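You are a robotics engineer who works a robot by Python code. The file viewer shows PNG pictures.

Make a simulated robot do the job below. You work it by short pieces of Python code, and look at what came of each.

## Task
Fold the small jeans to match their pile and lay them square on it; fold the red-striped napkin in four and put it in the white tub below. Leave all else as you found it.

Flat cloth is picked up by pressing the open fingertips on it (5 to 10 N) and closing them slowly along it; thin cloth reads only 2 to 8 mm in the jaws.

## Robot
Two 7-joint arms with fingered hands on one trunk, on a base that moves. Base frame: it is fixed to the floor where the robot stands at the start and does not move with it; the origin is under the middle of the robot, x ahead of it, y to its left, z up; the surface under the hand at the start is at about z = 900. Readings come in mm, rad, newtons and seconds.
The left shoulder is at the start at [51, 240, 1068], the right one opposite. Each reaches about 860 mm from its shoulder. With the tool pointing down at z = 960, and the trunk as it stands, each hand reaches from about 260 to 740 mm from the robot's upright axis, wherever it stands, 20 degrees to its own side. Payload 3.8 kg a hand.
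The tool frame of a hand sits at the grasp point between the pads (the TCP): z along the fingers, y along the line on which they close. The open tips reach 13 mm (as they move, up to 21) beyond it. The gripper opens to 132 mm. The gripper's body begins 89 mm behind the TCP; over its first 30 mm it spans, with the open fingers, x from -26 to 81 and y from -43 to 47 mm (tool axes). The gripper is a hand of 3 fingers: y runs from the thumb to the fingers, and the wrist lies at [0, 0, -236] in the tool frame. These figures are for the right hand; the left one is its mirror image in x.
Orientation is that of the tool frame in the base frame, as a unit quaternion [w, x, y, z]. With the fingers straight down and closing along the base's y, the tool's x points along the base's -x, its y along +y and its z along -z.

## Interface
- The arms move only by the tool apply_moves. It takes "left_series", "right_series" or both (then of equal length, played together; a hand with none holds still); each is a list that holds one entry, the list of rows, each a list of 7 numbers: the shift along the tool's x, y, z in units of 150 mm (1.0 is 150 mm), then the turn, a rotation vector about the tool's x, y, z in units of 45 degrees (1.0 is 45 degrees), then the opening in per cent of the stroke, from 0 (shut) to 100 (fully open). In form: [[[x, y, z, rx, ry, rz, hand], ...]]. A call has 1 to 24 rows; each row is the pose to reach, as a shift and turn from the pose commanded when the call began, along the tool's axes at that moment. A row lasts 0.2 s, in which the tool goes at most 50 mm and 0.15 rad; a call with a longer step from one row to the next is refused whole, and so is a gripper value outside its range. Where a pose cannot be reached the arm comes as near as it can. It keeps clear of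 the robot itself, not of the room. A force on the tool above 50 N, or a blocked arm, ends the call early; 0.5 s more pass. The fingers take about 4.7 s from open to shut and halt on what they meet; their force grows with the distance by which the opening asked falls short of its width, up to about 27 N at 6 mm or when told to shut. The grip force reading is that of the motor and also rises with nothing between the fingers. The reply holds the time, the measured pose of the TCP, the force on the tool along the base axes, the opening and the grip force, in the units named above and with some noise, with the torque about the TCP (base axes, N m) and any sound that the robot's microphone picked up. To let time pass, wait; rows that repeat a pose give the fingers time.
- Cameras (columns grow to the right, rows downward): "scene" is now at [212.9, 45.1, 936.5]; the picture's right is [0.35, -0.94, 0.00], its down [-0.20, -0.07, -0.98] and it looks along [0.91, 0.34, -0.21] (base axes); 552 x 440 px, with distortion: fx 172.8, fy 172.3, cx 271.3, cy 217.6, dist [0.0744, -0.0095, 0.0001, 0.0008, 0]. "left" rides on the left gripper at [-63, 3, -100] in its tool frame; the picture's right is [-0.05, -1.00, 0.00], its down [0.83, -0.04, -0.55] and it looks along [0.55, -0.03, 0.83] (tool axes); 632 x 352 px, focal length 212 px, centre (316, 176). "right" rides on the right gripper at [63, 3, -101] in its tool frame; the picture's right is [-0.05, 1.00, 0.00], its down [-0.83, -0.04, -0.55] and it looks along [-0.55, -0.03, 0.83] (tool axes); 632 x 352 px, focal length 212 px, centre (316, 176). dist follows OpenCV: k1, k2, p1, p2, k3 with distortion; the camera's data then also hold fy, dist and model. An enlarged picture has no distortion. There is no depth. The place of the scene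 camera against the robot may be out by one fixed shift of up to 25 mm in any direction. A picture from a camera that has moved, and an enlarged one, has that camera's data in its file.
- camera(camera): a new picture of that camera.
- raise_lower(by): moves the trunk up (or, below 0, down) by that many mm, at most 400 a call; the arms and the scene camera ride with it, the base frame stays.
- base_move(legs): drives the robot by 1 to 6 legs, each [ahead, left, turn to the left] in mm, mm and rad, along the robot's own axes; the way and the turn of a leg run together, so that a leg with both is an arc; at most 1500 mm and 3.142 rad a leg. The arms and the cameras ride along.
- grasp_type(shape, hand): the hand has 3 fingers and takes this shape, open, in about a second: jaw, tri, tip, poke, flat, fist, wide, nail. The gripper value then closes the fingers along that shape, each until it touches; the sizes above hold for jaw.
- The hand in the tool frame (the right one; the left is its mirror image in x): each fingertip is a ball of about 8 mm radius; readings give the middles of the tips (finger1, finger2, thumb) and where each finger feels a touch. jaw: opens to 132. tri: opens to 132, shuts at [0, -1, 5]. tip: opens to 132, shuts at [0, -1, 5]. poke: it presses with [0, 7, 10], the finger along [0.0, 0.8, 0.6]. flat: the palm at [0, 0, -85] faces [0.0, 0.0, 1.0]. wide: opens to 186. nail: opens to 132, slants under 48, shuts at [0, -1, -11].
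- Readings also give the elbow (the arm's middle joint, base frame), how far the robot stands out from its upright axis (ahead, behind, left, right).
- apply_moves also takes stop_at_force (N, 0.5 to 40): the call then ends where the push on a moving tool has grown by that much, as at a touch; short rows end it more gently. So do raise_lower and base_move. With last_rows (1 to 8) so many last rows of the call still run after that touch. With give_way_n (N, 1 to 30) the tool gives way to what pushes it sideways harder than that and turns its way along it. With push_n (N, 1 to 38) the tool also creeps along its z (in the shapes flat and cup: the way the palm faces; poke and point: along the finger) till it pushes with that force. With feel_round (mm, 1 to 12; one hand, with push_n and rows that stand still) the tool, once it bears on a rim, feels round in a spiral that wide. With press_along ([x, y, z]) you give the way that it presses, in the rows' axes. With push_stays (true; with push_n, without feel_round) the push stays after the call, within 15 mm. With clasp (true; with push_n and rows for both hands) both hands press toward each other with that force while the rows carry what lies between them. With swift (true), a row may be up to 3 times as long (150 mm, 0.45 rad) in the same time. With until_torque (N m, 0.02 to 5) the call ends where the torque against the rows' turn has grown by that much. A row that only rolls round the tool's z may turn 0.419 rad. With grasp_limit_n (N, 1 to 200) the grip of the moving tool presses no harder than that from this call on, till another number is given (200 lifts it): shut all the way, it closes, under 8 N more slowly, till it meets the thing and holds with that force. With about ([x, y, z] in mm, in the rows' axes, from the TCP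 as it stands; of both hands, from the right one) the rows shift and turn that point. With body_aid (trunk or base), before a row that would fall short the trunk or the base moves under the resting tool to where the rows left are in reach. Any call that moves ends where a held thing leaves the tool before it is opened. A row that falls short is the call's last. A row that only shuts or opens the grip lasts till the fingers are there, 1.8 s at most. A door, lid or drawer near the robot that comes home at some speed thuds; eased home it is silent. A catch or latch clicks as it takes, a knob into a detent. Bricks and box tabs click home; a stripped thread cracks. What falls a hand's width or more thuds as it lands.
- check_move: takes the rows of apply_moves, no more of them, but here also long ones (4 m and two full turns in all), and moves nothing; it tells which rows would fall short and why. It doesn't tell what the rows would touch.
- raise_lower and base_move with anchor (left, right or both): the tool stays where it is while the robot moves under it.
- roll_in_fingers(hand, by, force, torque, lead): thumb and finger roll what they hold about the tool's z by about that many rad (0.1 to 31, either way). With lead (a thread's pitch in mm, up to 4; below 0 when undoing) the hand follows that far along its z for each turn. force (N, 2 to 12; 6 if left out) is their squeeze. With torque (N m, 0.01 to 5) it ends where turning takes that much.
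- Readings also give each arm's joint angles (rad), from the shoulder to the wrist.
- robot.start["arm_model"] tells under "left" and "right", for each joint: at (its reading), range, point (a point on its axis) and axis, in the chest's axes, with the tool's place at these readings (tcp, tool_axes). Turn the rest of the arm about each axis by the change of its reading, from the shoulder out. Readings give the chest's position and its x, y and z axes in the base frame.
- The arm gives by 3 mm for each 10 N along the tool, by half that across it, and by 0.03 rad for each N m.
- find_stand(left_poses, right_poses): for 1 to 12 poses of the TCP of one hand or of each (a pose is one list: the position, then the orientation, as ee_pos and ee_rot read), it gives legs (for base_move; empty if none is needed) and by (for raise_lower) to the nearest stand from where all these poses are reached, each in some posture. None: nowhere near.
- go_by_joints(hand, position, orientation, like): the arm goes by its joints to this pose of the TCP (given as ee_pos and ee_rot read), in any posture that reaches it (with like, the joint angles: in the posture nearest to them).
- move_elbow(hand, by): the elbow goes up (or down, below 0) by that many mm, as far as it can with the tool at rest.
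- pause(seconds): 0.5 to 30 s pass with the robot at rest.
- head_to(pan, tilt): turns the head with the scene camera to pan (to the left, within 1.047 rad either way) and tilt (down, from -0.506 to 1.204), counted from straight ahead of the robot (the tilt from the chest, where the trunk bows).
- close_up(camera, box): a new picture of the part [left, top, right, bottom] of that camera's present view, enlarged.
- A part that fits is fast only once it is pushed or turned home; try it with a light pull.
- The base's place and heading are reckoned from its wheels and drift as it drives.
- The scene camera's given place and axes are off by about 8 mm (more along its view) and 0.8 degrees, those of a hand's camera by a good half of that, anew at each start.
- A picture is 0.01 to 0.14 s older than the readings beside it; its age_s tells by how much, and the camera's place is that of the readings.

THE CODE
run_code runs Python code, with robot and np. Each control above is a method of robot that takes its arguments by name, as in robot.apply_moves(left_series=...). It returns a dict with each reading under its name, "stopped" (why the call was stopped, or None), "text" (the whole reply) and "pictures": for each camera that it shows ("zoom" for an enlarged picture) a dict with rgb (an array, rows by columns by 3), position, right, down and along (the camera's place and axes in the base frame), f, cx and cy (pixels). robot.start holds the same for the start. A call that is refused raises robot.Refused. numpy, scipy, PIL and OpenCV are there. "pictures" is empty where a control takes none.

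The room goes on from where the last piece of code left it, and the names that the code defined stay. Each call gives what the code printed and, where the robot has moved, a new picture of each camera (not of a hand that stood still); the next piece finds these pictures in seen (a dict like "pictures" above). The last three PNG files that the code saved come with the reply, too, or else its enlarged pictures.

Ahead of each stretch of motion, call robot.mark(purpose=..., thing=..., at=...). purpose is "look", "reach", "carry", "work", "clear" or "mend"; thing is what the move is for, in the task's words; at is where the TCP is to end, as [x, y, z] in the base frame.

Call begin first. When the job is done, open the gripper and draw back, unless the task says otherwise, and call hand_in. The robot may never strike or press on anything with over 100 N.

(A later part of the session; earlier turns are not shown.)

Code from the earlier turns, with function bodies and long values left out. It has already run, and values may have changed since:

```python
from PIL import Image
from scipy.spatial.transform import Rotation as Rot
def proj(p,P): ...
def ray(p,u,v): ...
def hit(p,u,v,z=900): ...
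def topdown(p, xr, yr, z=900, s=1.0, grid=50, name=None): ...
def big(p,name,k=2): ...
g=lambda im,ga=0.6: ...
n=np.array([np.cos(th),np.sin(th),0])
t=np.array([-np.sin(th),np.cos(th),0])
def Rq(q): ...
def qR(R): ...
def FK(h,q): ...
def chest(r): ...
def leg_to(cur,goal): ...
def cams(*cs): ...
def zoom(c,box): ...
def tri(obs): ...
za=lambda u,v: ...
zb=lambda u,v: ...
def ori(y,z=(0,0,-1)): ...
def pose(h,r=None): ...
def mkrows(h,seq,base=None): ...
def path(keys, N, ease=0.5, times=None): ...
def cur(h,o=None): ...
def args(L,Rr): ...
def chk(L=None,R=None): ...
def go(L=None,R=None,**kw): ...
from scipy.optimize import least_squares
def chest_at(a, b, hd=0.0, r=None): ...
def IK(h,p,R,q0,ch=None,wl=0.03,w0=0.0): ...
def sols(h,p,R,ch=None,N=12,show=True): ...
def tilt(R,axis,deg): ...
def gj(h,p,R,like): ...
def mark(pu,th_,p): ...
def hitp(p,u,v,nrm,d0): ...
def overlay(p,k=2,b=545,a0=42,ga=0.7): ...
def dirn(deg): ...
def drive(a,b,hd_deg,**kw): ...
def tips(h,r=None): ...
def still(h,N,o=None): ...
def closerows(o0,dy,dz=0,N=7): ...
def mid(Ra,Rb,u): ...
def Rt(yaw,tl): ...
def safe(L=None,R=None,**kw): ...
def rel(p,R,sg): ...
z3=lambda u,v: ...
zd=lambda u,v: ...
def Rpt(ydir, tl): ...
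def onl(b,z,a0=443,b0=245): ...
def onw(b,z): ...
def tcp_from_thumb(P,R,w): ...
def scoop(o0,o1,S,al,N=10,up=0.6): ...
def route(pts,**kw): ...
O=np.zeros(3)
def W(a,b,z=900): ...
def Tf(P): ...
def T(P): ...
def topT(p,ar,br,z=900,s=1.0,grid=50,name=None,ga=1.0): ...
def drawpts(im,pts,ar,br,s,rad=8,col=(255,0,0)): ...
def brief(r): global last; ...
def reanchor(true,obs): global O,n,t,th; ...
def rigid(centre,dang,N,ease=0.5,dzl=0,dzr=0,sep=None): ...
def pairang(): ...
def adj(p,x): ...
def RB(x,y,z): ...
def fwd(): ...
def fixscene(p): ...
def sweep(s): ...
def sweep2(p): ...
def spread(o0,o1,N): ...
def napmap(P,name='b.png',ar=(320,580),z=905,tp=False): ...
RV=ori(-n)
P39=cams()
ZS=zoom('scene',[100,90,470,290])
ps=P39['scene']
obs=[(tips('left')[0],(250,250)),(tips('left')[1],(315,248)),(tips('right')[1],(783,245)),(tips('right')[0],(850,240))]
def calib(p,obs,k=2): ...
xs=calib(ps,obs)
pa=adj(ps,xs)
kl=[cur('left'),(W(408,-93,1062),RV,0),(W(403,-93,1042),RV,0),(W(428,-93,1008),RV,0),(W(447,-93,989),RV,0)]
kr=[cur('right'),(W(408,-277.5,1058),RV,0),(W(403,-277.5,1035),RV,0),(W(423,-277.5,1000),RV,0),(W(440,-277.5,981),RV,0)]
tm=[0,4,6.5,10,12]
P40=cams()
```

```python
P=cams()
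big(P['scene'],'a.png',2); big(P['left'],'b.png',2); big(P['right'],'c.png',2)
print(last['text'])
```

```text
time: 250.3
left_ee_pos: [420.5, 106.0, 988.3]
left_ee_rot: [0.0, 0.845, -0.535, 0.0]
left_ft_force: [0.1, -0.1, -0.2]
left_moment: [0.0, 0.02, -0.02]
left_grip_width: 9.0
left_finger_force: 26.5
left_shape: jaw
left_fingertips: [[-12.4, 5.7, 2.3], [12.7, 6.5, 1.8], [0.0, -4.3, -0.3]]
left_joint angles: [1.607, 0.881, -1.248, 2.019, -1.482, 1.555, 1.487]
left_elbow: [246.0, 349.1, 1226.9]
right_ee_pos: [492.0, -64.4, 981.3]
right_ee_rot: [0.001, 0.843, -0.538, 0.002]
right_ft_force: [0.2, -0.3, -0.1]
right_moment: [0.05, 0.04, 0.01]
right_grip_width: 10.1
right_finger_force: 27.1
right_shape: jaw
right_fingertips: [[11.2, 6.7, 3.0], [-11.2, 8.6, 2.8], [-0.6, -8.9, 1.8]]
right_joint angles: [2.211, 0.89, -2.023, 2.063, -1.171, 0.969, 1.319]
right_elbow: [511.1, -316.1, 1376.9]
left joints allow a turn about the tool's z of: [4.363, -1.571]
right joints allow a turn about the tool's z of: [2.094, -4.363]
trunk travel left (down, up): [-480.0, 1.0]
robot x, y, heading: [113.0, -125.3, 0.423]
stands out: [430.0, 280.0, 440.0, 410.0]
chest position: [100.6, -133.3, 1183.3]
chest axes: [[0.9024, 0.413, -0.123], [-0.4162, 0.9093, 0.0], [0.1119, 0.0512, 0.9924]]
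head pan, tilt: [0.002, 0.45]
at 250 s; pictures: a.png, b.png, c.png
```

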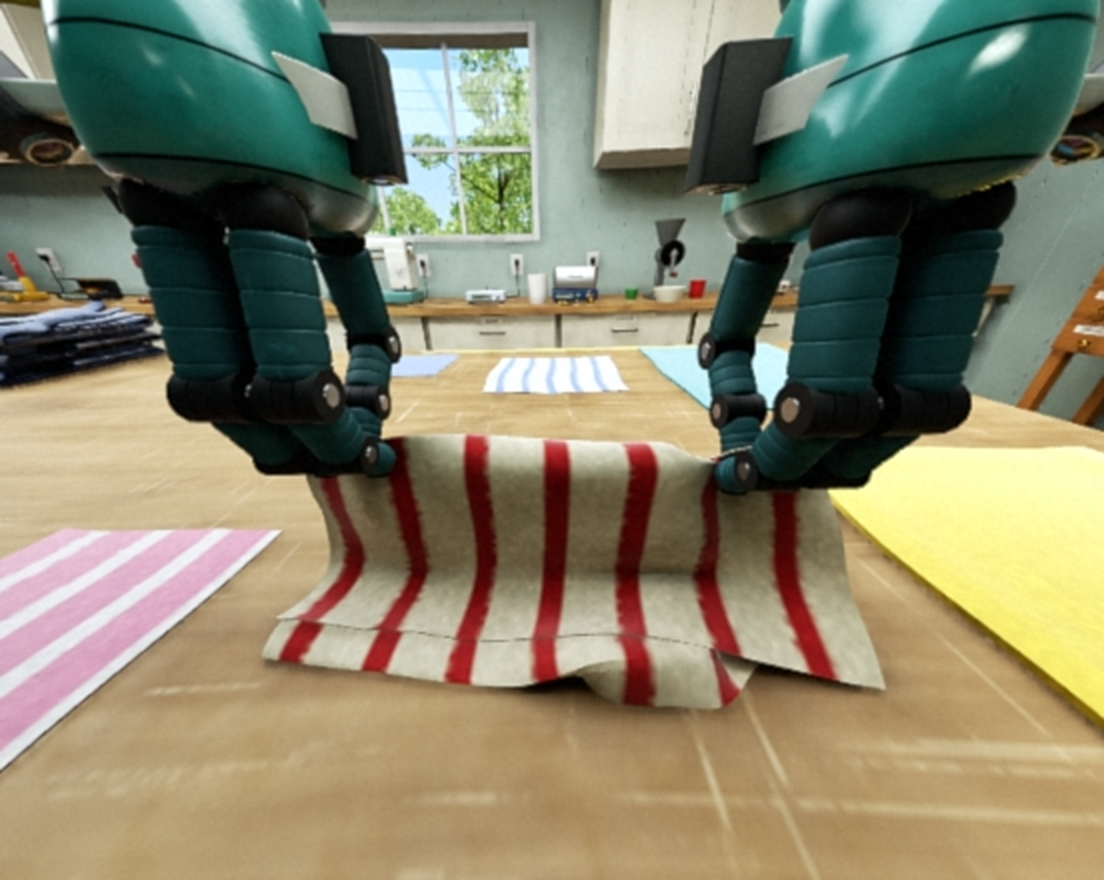

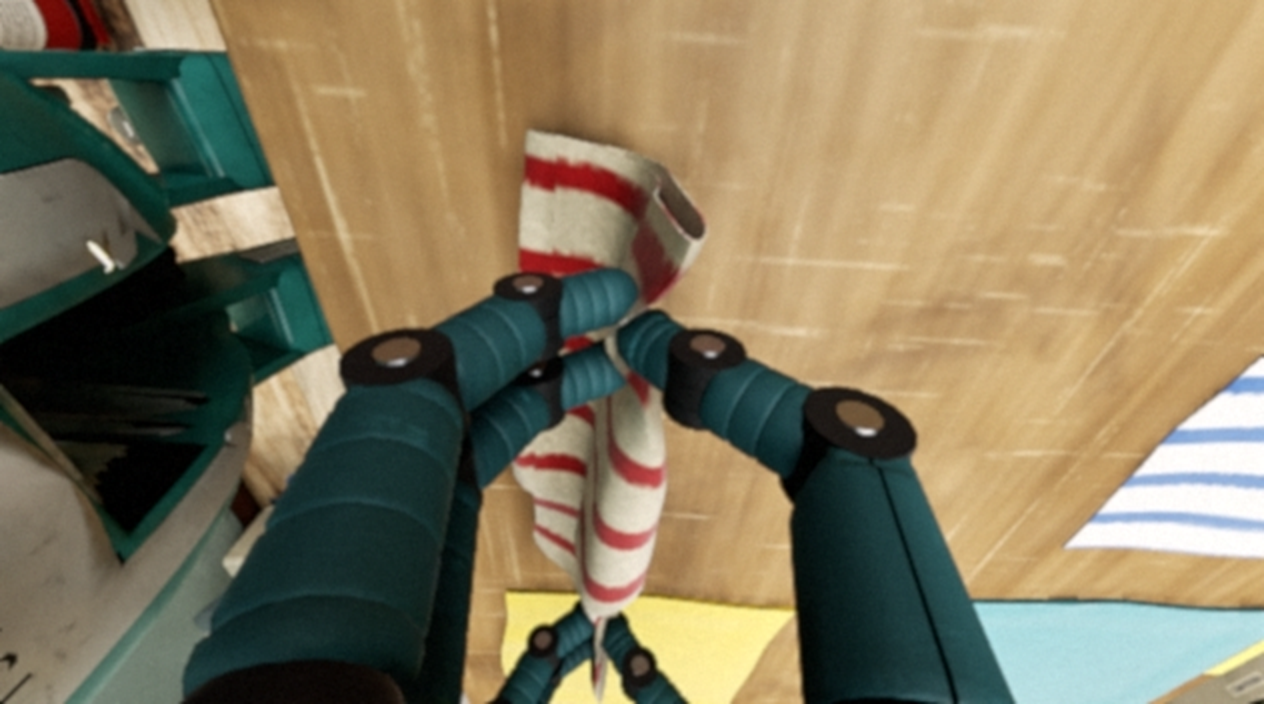

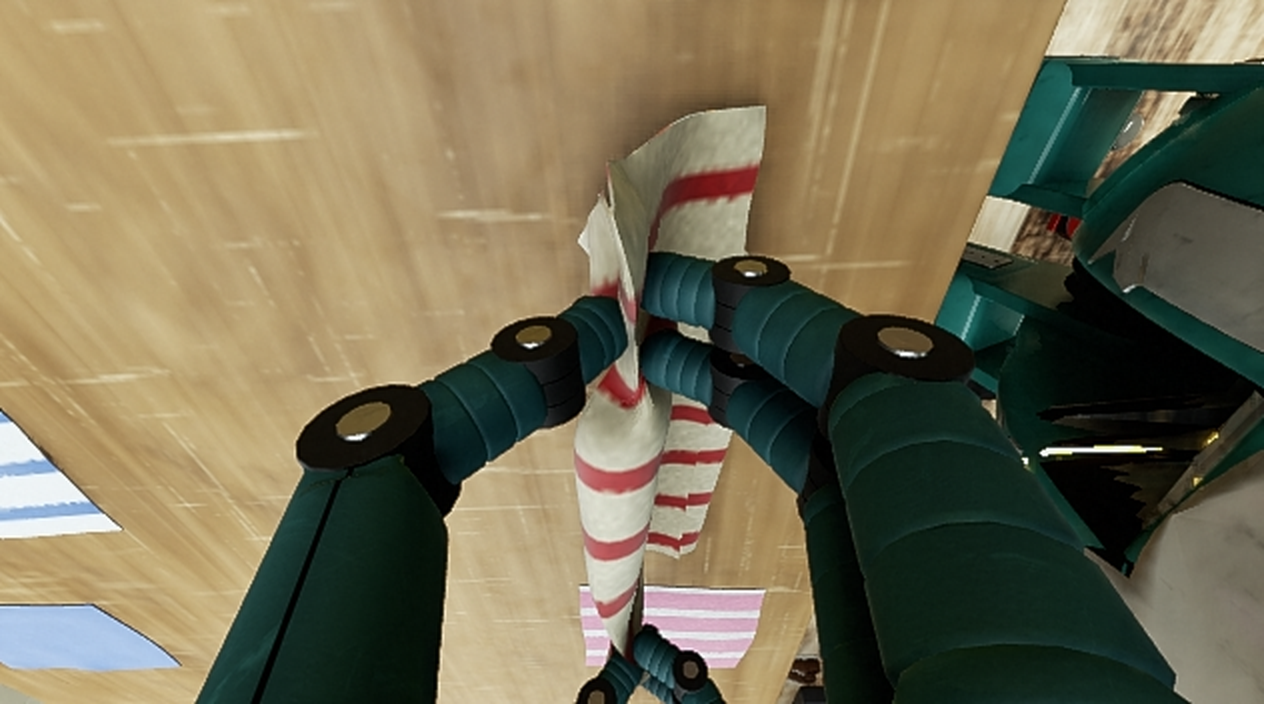

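```python
z1=zoom('scene',[290,210,460,370]); Image.fromarray(g(z1['rgb'],0.9)).save('a.png')
z2=zoom('right',[250,30,420,200]); Image.fromarray(z2['rgb']).save('b.png')
z3=zoom('left',[240,200,360,352]); Image.fromarray(z3['rgb']).save('c.png')
print(z1['rgb'].shape,z2['rgb'].shape,z3['rgb'].shape)
```

```text
(443, 552, 3) (352, 632, 3) (352, 632, 3)
at 250 s; pictures: a.png, b.png, c.png
```

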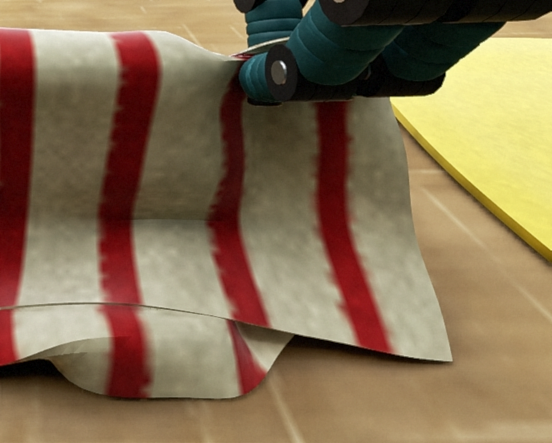

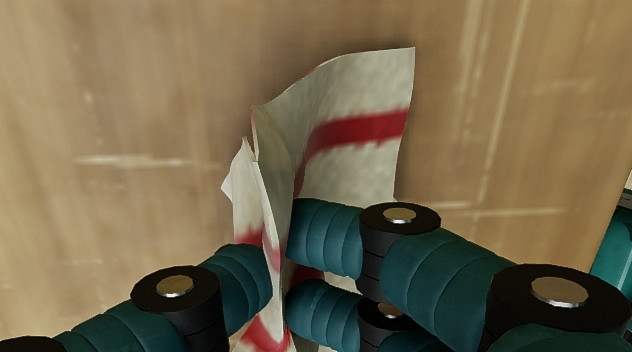

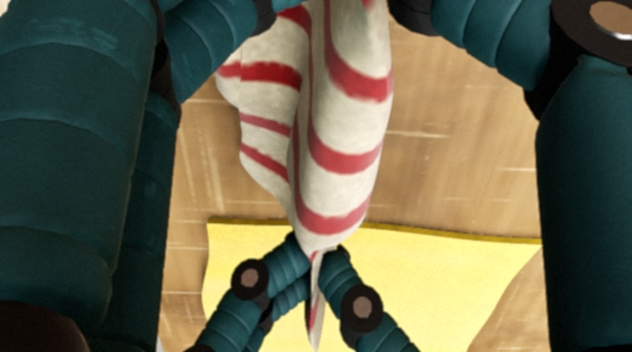

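```python
RV=ori(-n)
L=path([cur('left'),(W(497,-93,994),RV,0)],5); R_=path([cur('right'),(W(490,-279,992),RV,0)],5)
mark('work','red-striped napkin',W(490,-279,992))
r=safe(L,R_)
P=cams()
big(P['scene'],'a.png',2); big(P['left'],'b.png',2); big(P['right'],'c.png',2)
```

```text
t=251.8 stopped=None base T[  71. -173.] hd=-0.8 trunk=[-480.0, 1.0] out=[480.0, 280.0, 420.0, 410.0]
 left: T[496.1 -93.1 993.8] F[-0.1, -0.2, -0.1] w=9.0 gf=27.0 q=[1.618, 0.845, -1.248, 1.829, -1.482, 1.576, 1.328]
 right: T[ 489.1 -279.   992.3] F[0.3, -0.1, -0.4] w=10.1 gf=27.5 q=[2.164, 0.869, -1.986, 1.873, -1.108, 1.052, 1.166]
at 252 s; pictures: scene, right, left, a.png, b.png, c.png
```

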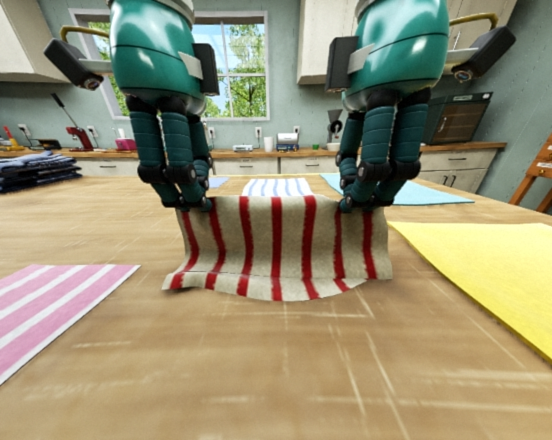

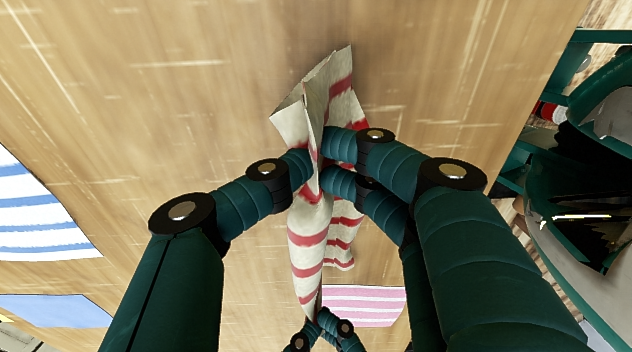

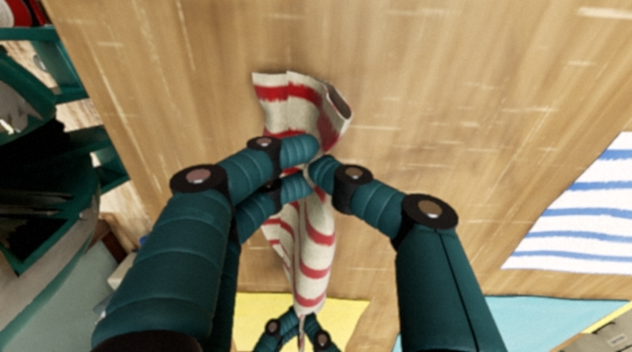

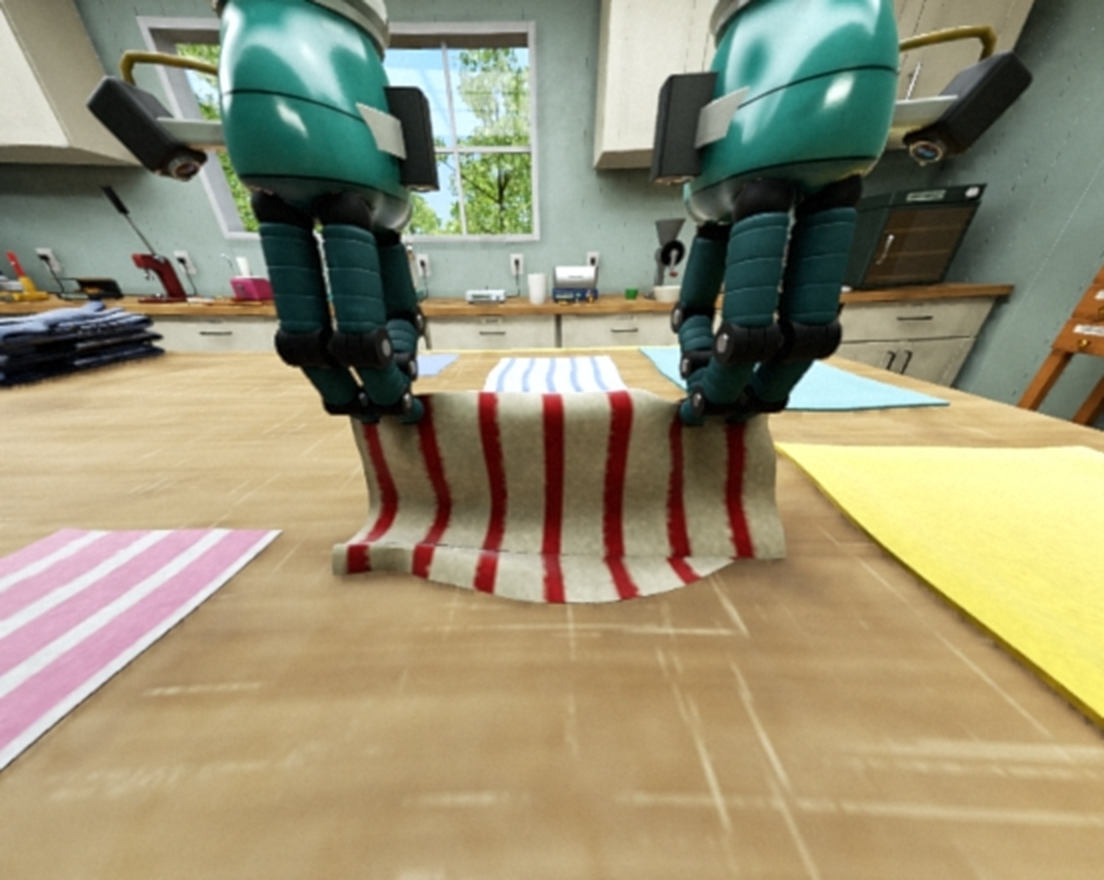

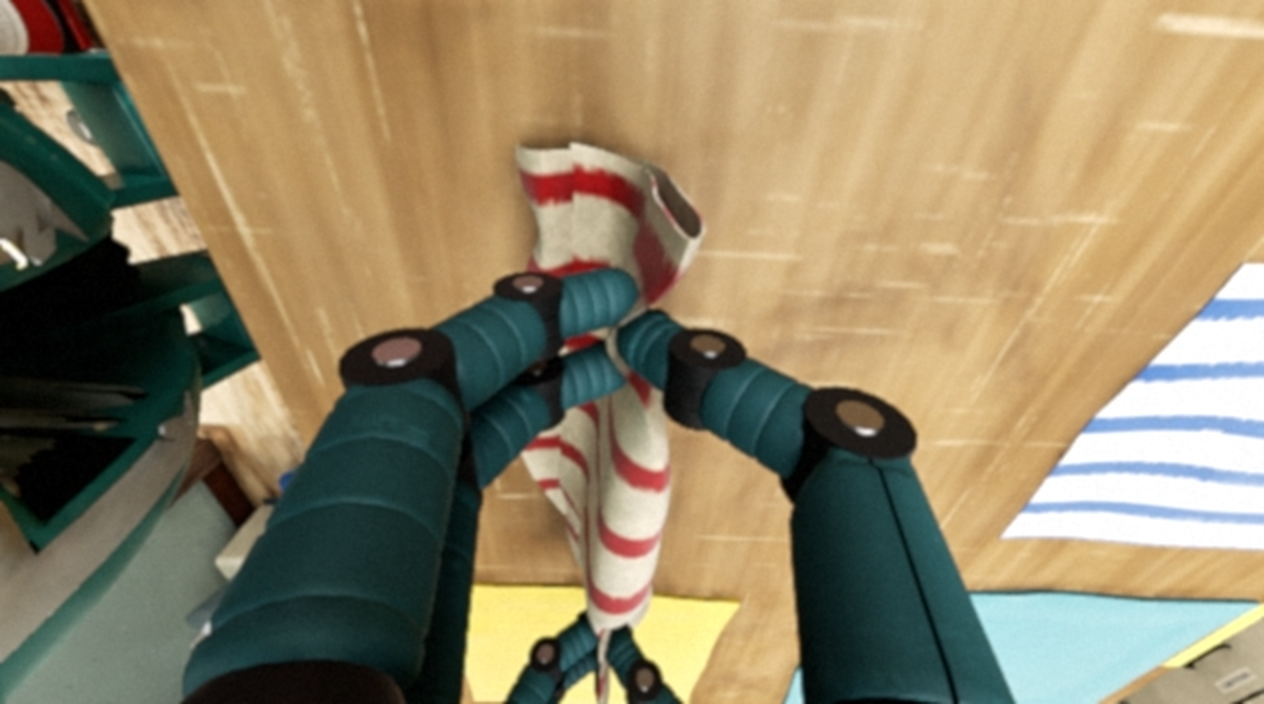

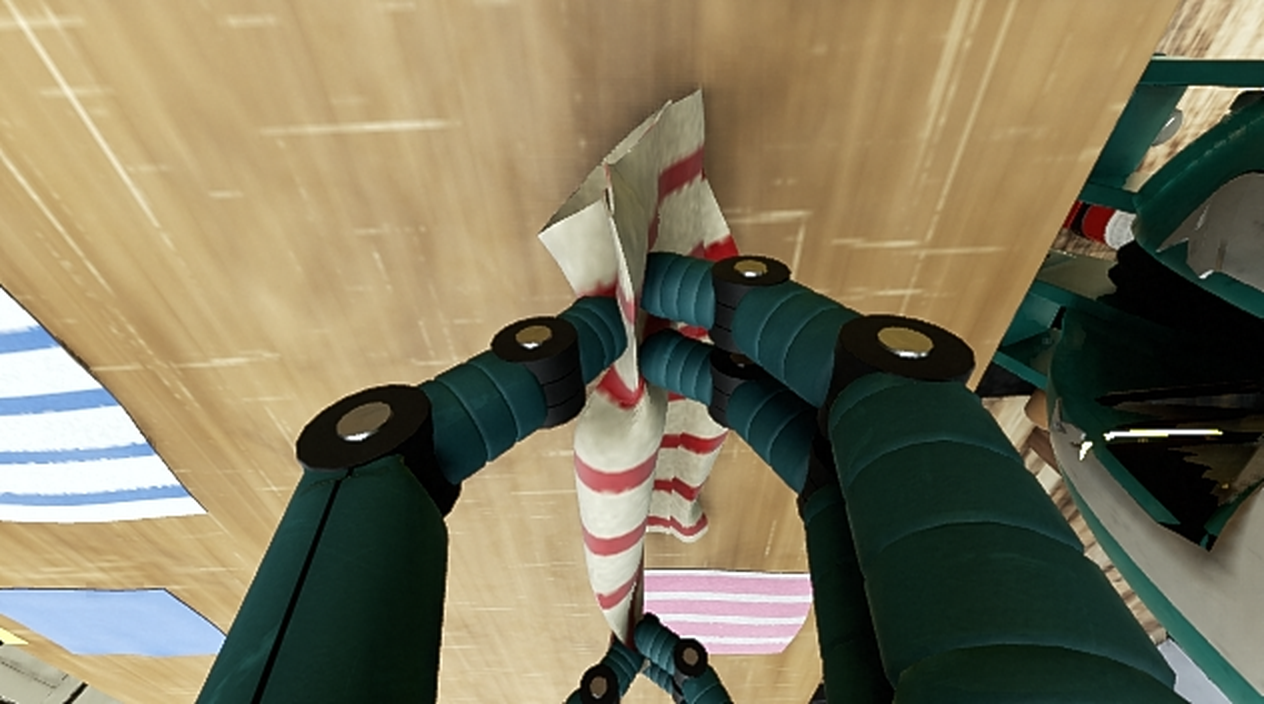

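```python
z1=zoom('scene',[290,180,410,320]); Image.fromarray(g(z1['rgb'],0.9)).save('a.png')
z2=zoom('right',[250,30,400,170]); Image.fromarray(z2['rgb']).save('b.png')
z3=zoom('scene',[150,180,280,320]); Image.fromarray(z3['rgb']).save('c.png')
```

```text
at 252 s; pictures: a.png, b.png, c.png
```

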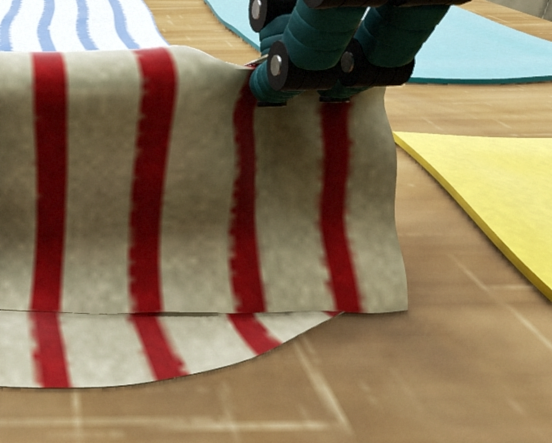

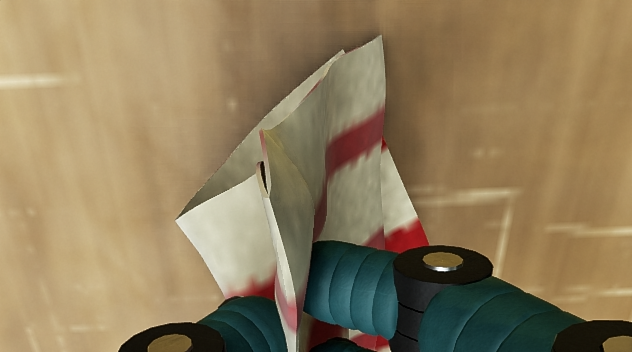

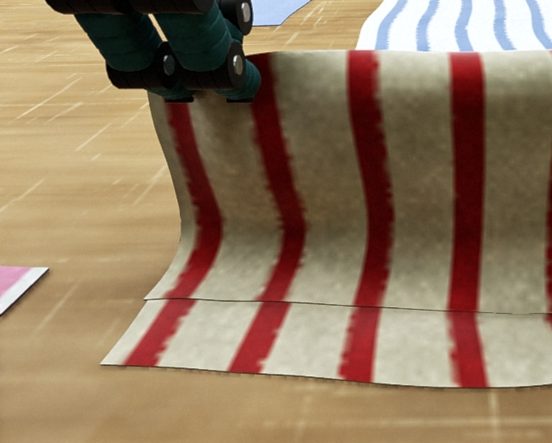

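```python
for nm,c,uv in [('L low corner','left',(258.5,74)),('L top corner','left',(285,71.5)),('R top corner','right',(351,44)),('R low corner','right',(336,50)),('R kink','right',(270,117))]:
    print(nm,[np.round(Tf(hit(P[c],*uv,z)),0) for z in(901,910,925)])
for nm,uv in [('L low',(101,364)),('L top',(145,299)),('mid low',(470,386)),('mid top',(470,312))]:
    print(nm,[np.round(Tf(hit(z3,*uv,z)),0) for z in(901,905)])
for nm,uv in [('R top',(408,310)),('s5 low',(170,378)),('s5 top',(145,313)),('s6 low',(268,350)),('s6 top',(248,313))]:
    print(nm,[np.round(Tf(hit(z1,*uv,z)),0) for z in(901,905)])
z4=zoom('left',[240,50,380,170]); Image.fromarray(z4['rgb']).save('a.png')
```

```text
L low corner [array([446., -61., 901.]), array([449., -59., 910.]), array([452., -57., 925.])]
L top corner [array([468., -58., 901.]), array([470., -56., 910.]), array([472., -54., 925.])]
R top corner [array([ 459., -335.,  901.]), array([ 461., -335.,  910.]), array([ 463., -335.,  925.])]
R low corner [array([ 471., -331.,  901.]), array([ 472., -332.,  910.]), array([ 473., -332.,  925.])]
R kink [array([ 532., -281.,  901.]), array([ 530., -284.,  910.]), array([ 526., -289.,  925.])]
L low [array([442., -57., 901.]), array([439., -60., 905.])]
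L top [array([473., -57., 901.]), array([469., -60., 905.])]
mid low [array([ 433., -184.,  901.]), array([ 430., -184.,  905.])]
mid top [array([ 466., -185.,  901.]), array([ 461., -185.,  905.])]
R top [array([ 466., -322.,  901.]), array([ 462., -318.,  905.])]
s5 low [array([ 436., -223.,  901.]), array([ 432., -222.,  905.])]
s5 top [array([ 465., -220.,  901.]), array([ 461., -219.,  905.])]
s6 low [array([ 447., -260.,  901.]), array([ 444., -258.,  905.])]
s6 top [array([ 465., -260.,  901.]), array([ 461., -257.,  905.])]
at 252 s; pictures: a.png
```

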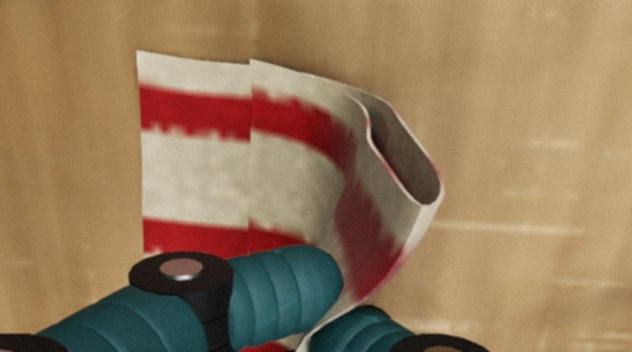

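```python
Rz=lambda d: Rot.from_rotvec([0,0,np.radians(d)]).as_matrix()
L=path([cur('left'),(W(486,-93,1004),RV,0),(W(458,-93,1005),RV,0)],6,times=[0,1,2.6]); R_=path([cur('right'),(W(484,-279,995),RV,0),(W(466,-279,995),RV,0)],6,times=[0,1,2.6])
mark('work','red-striped napkin',W(458,-93,1005))
r=safe(L,R_)
P=cams()
z1=zoom('scene',[130,160,430,350]); Image.fromarray(g(z1['rgb'],0.9)).save('a.png')
z2=zoom('right',[230,20,420,190]); Image.fromarray(z2['rgb']).save('b.png')
z4=zoom('left',[220,40,400,180]); Image.fromarray(z4['rgb']).save('c.png')
```

```text
t=253.7 stopped=None base T[  71. -173.] hd=-0.8 trunk=[-480.0, 1.0] out=[450.0, 280.0, 430.0, 410.0]
 left: T[ 458.7  -93.2 1005. ] F[0.2, 0.0, -0.3] w=9.0 gf=26.8 q=[1.649, 0.888, -1.244, 1.976, -1.442, 1.569, 1.442]
 right: T[ 466.2 -278.8  994.8] F[0.5, -0.2, -0.1] w=10.1 gf=27.1 q=[2.21, 0.897, -2.005, 1.969, -1.115, 1.016, 1.223]
at 254 s; pictures: scene, right, left, a.png, b.png, c.png
```

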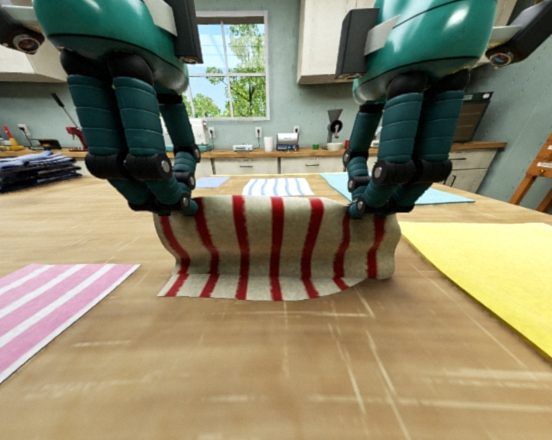

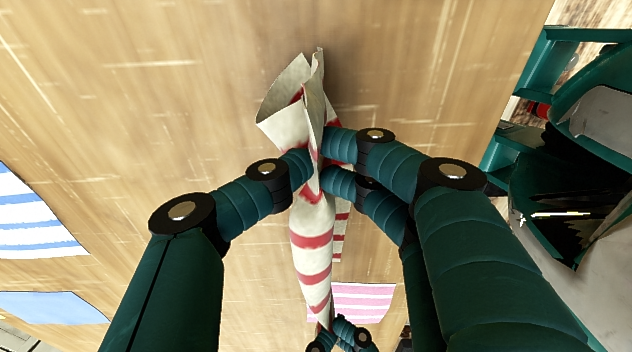

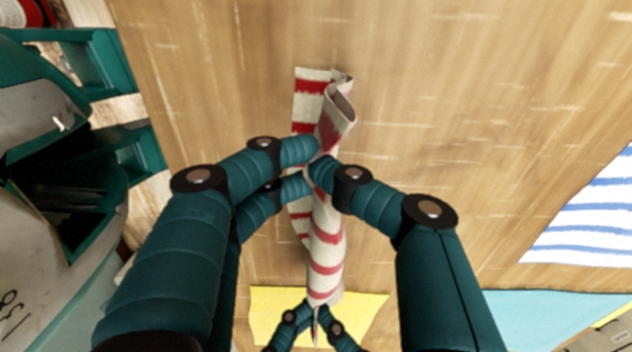

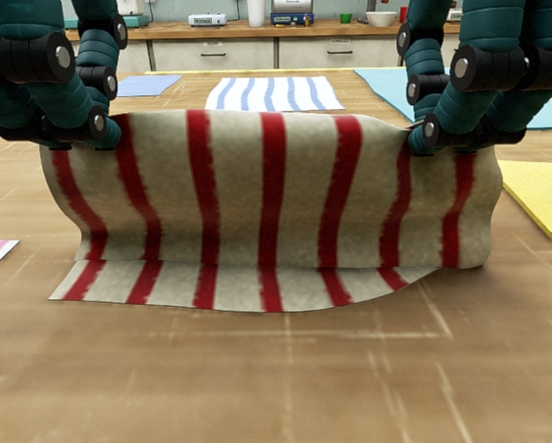

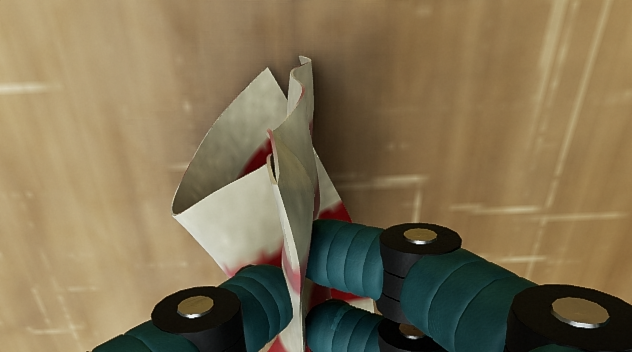

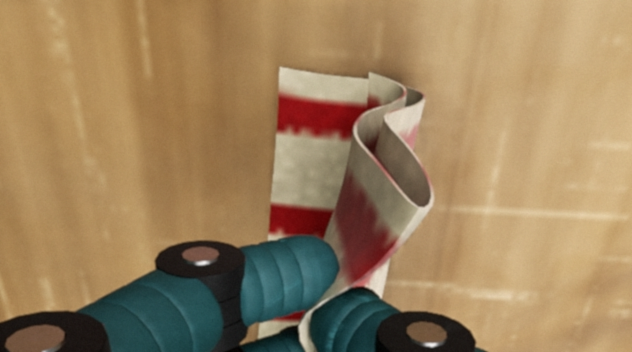

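```python
for nm,z_,uv in [('L low',z4,(279,68)),('L top',z4,(370,73)),('R top',z2,(300,56)),('R low',z2,(268,68))]:
    print(nm,[np.round(Tf(hit(z_,*uv,z)),0) for z in(901,910)])
L=path([cur('left'),(W(447,-93,1018),RV,0)],4); R_=path([cur('right'),(W(447,-279,1009),RV,0)],4)
mark('work','red-striped napkin',W(447,-93,1018))
r=safe(L,R_)
def look3():
    global P,z1,z2,z4
    P=cams()
    z1=zoom('scene',[110,150,450,370]); Image.fromarray(g(z1['rgb'],0.9)).save('a.png')
    z2=zoom('right',[230,20,420,190]); Image.fromarray(z2['rgb']).save('b.png')
    z4=zoom('left',[220,40,400,180]); Image.fromarray(z4['rgb']).save('c.png')
look3()
```

```text
L low [array([439., -55., 901.]), array([439., -54., 910.])]
L top [array([470., -55., 901.]), array([469., -54., 910.])]
R top [array([ 462., -333.,  901.]), array([ 462., -333.,  910.])]
R low [array([ 475., -330.,  901.]), array([ 474., -330.,  910.])]
t=255.0 stopped=None base T[  71. -173.] hd=-0.8 trunk=[-480.0, 1.0] out=[430.0, 280.0, 430.0, 420.0]
 left: T[ 446.8  -93.7 1018. ] F[0.1, 0.0, -0.1] w=9.0 gf=27.0 q=[1.67, 0.902, -1.225, 2.014, -1.41, 1.583, 1.484]
 right: T[ 447.2 -279.1 1009.1] F[0.2, -0.2, -0.3] w=10.1 gf=27.0 q=[2.253, 0.922, -1.995, 2.037, -1.107, 1.031, 1.265]
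at 255 s; pictures: scene, right, left, a.png, b.png, c.png
```

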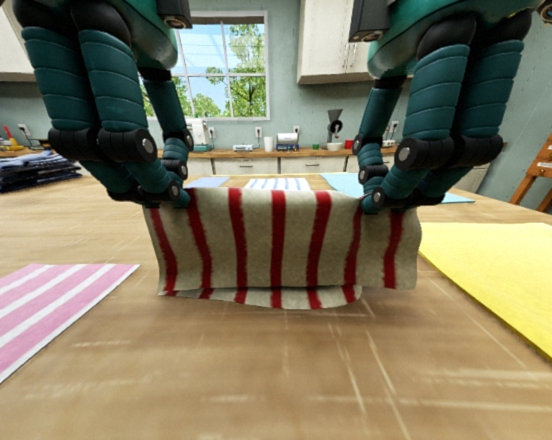

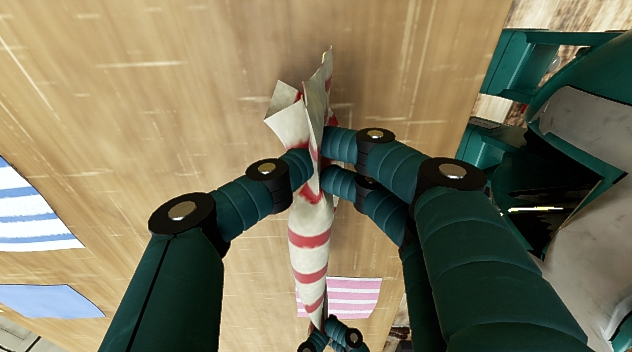

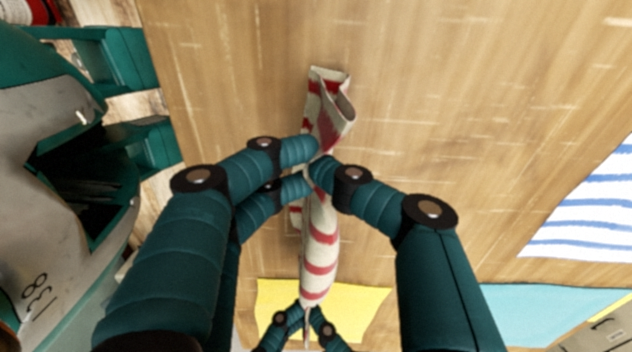

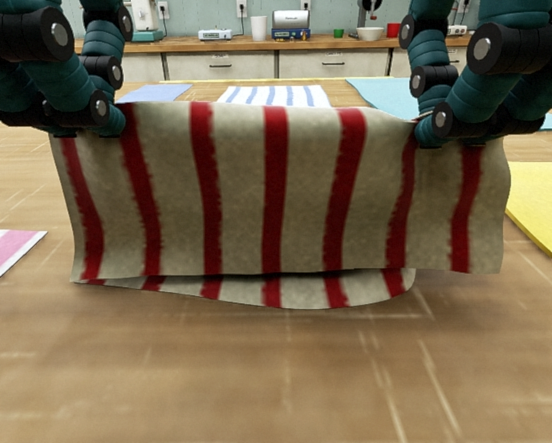

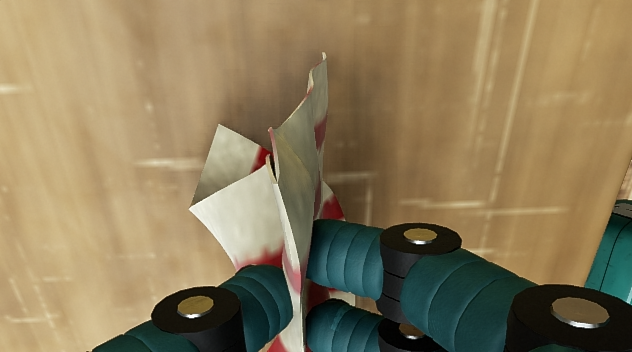

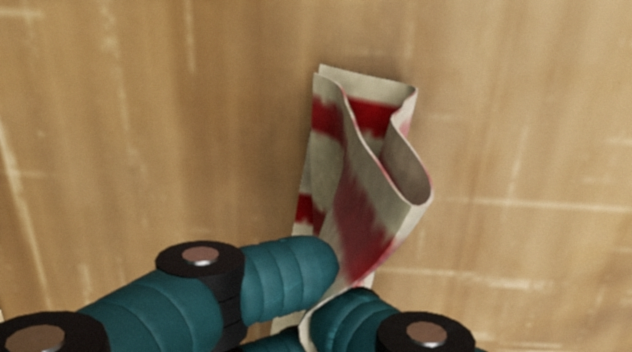

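```python
L=path([cur('left'),(W(442,-93.5,1012),RV,0),(W(449,-93.5,1000),RV,0),(W(492,-93.5,958),RV,0)],9,ease=0.3,times=[0,1.5,3,7])
R_=path([cur('right'),(W(439,-279,1003),RV,0),(W(446,-279,992),RV,0),(W(486,-279,953),RV,0)],9,ease=0.3,times=[0,1.5,3,7])
mark('work','red-striped napkin',W(492,-93.5,958))
r=safe(L,R_)
look3()
```

```text
t=257.6 stopped=None base T[  71. -173.] hd=-0.8 trunk=[-480.0, 1.0] out=[470.0, 280.0, 420.0, 400.0]
 left: T[492.4 -92.9 957.5] F[-0.1, -0.4, -0.1] w=9.0 gf=26.8 q=[1.576, 0.836, -1.297, 1.854, -1.539, 1.515, 1.356]
 right: T[ 486.9 -278.8  952.8] F[0.1, 0.1, 0.0] w=10.1 gf=27.1 q=[2.112, 0.84, -2.023, 1.894, -1.182, 0.967, 1.203]
at 258 s; pictures: scene, right, left, a.png, b.png, c.png
```

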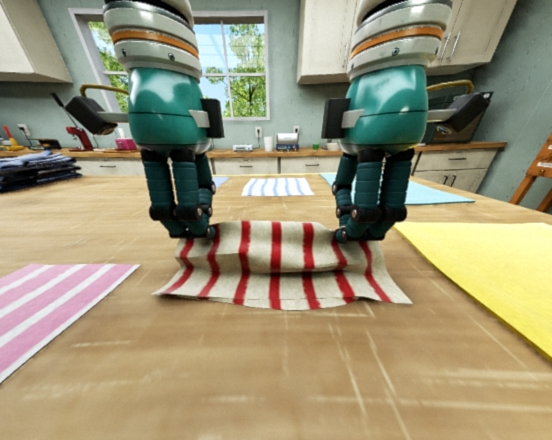

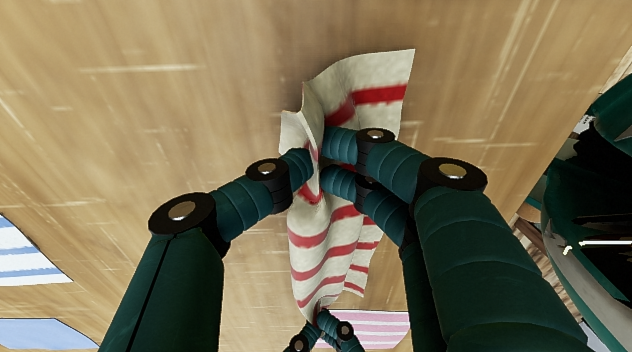

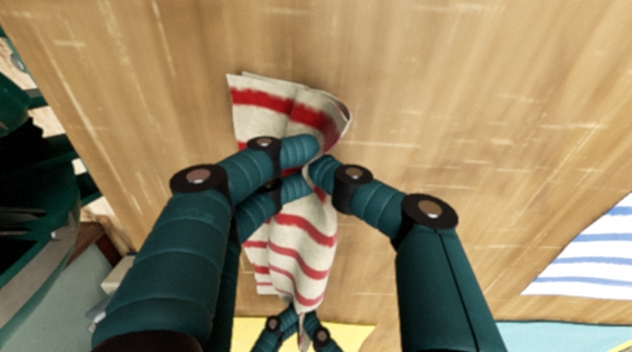

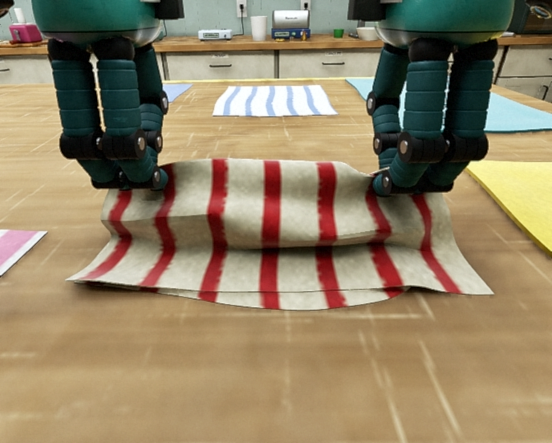

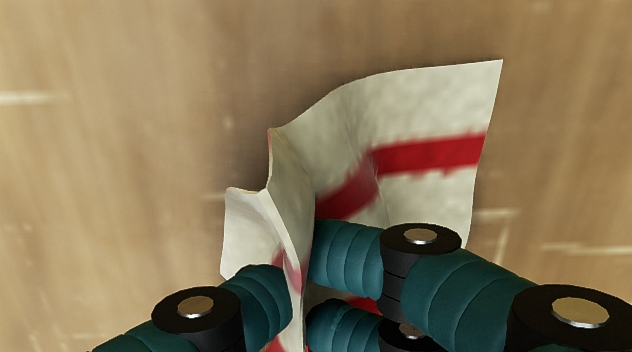

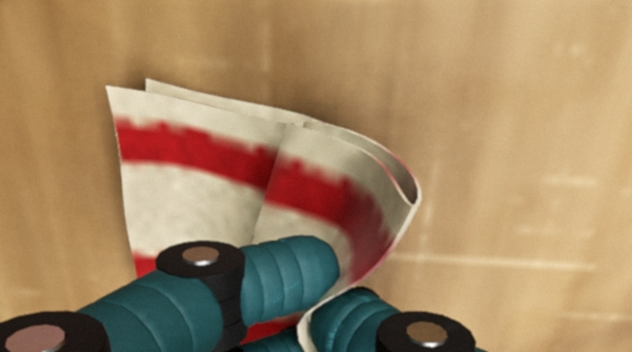

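```python
for nm,z_,uv in [('L low',z4,(146,79)),('L top',z4,(107,86)),('R top',z2,(502,60))]:
    print(nm,[np.round(Tf(hit(z_,*uv,z)),0) for z in(901,905,910)])
for nm,uv in [('L top',(67,280)),('mid low',(270,309)),('mid top',(270,293)),('R top',(494,293)),('s6 low',(395,295))]:
    print(nm,[np.round(Tf(hit(z1,*uv,z)),0) for z in(901,905)])
zz=zoom('scene',[300,220,420,320]); Image.fromarray(g(zz['rgb'],0.75)).save('a.png')
zz=zoom('right',[260,60,360,160]); Image.fromarray(zz['rgb']).save('b.png')
zz=zoom('left',[230,200,370,340]); Image.fromarray(zz['rgb']).save('c.png')
```

```text
L low [array([440., -54., 901.]), array([442., -53., 905.]), array([443., -53., 910.])]
L top [array([430., -56., 901.]), array([431., -56., 905.]), array([433., -55., 910.])]
R top [array([ 423., -331.,  901.]), array([ 425., -332.,  905.]), array([ 427., -332.,  910.])]
L top [array([445., -51., 901.]), array([441., -54., 905.])]
mid low [array([ 423., -181.,  901.]), array([ 420., -181.,  905.])]
mid top [array([ 434., -181.,  901.]), array([ 431., -181.,  905.])]
R top [array([ 433., -319.,  901.]), array([ 430., -316.,  905.])]
s6 low [array([ 432., -258.,  901.]), array([ 429., -256.,  905.])]
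at 258 s; pictures: a.png, b.png, c.png
```

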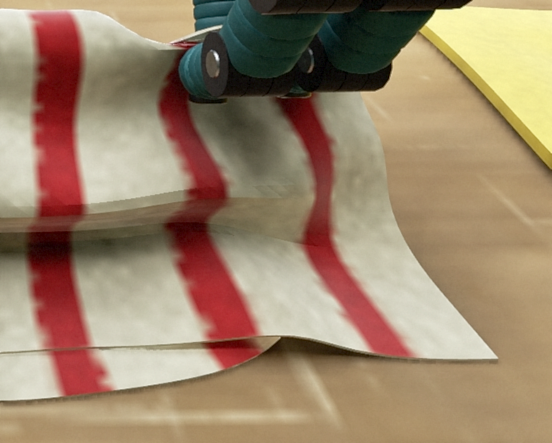

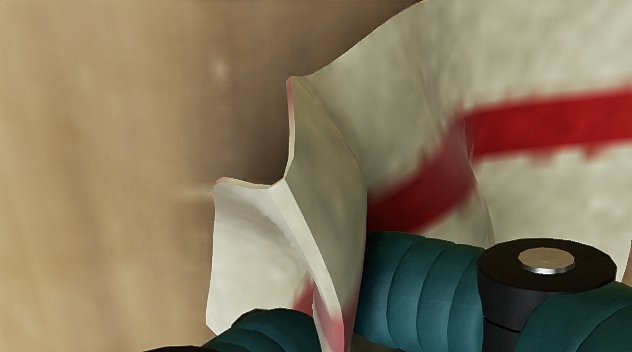

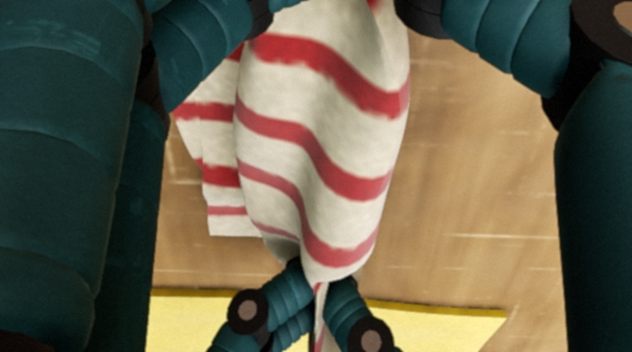

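```python
L=path([cur('left'),(W(515,-93,940),RV,0),(W(535,-92,924),RV,0)],6,ease=0.5)
R_=path([cur('right'),(W(508,-278,938),RV,0),(W(526,-278,924),RV,0)],6,ease=0.5)
mark('work','red-striped napkin',W(535,-92,924))
r=safe(L,R_)
def look3():
    global P,z1,z2,z4
    P=cams()
    z1=zoom('scene',[130,190,430,340]); Image.fromarray(g(z1['rgb'],0.9)).save('a.png')
    z2=zoom('right',[230,20,500,190]); Image.fromarray(z2['rgb']).save('b.png')
    z4=zoom('left',[140,40,400,190]); Image.fromarray(z4['rgb']).save('c.png')
look3()
```

```text
t=259.3 stopped=None base T[  71. -173.] hd=-0.8 trunk=[-480.0, 1.0] out=[510.0, 280.0, 420.0, 390.0]
 left: T[534.1 -91.8 924.3] F[-0.1, -0.2, 0.1] w=8.6 gf=27.3 q=[1.536, 0.771, -1.33, 1.67, -1.592, 1.475, 1.216]
 right: T[ 525.1 -278.3  923.7] F[-0.1, -0.2, 0.1] w=10.1 gf=26.6 q=[2.016, 0.764, -2.016, 1.712, -1.171, 0.983, 1.108]
at 259 s; pictures: scene, right, left, a.png, b.png, c.png
```

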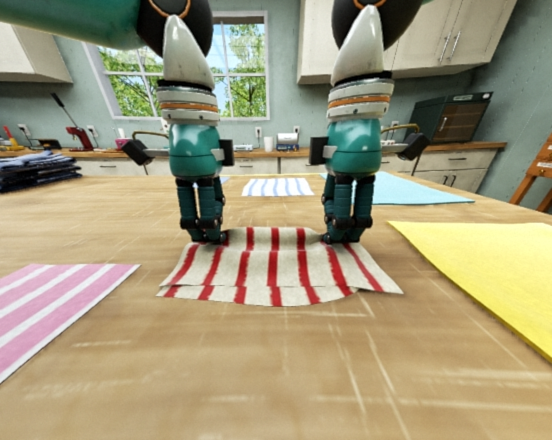

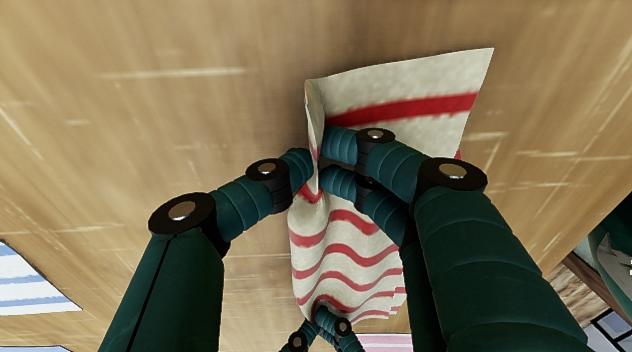

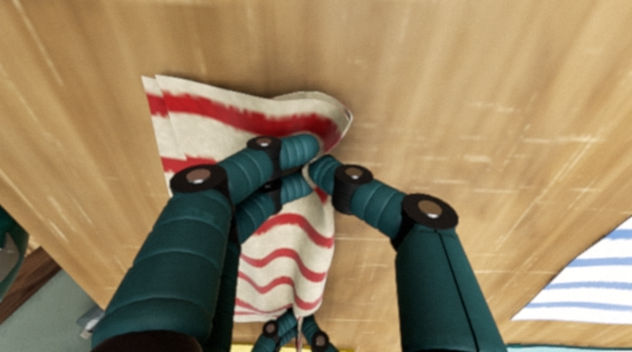

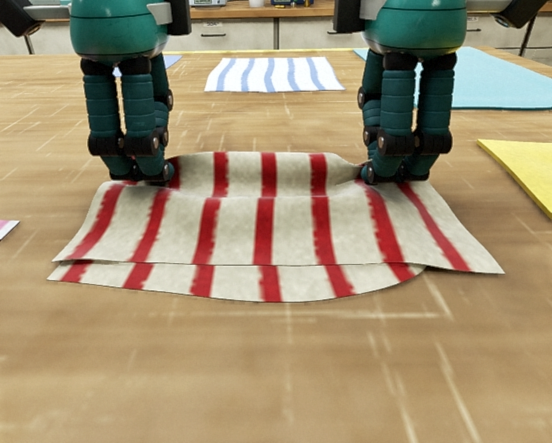

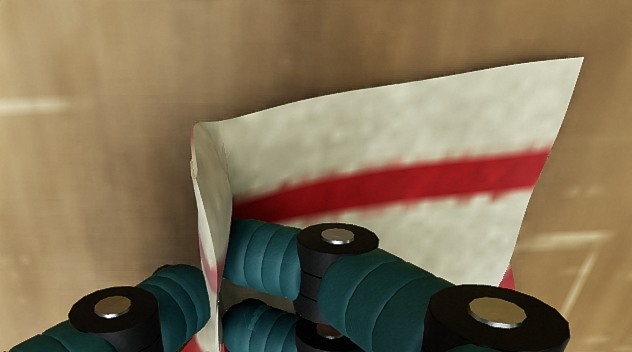

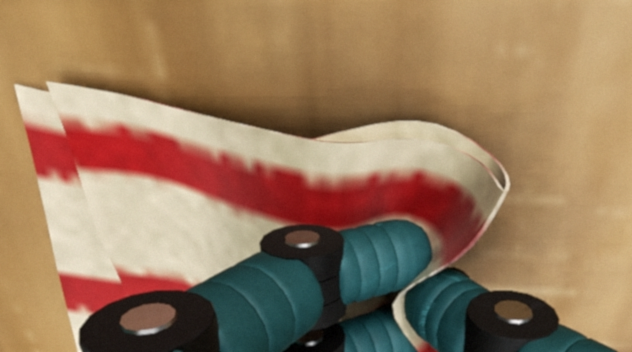

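```python
L=path([cur('left'),(W(524,-92,965),RV,0),(W(524,-92,992),RV,0)],6,ease=0.5)
R_=path([cur('right'),(W(520,-278,965),RV,0),(W(526,-278,992),RV,0)],6,ease=0.5)
mark('mend','red-striped napkin',W(526,-278,992))
r=safe(L,R_)
look3()
```

```text
t=260.9 stopped=None base T[  71. -173.] hd=-0.8 trunk=[-480.0, 1.0] out=[510.0, 280.0, 420.0, 400.0]
 left: T[524.5 -92.1 992.2] F[-0.1, -0.1, -0.1] w=5.5 gf=26.6 q=[1.63, 0.819, -1.26, 1.714, -1.485, 1.574, 1.246]
 right: T[ 525.8 -278.   991.5] F[0.3, -0.2, -0.4] w=10.1 gf=27.2 q=[2.131, 0.827, -1.974, 1.724, -1.08, 1.091, 1.068]
at 261 s; pictures: scene, right, left, a.png, b.png, c.png
```

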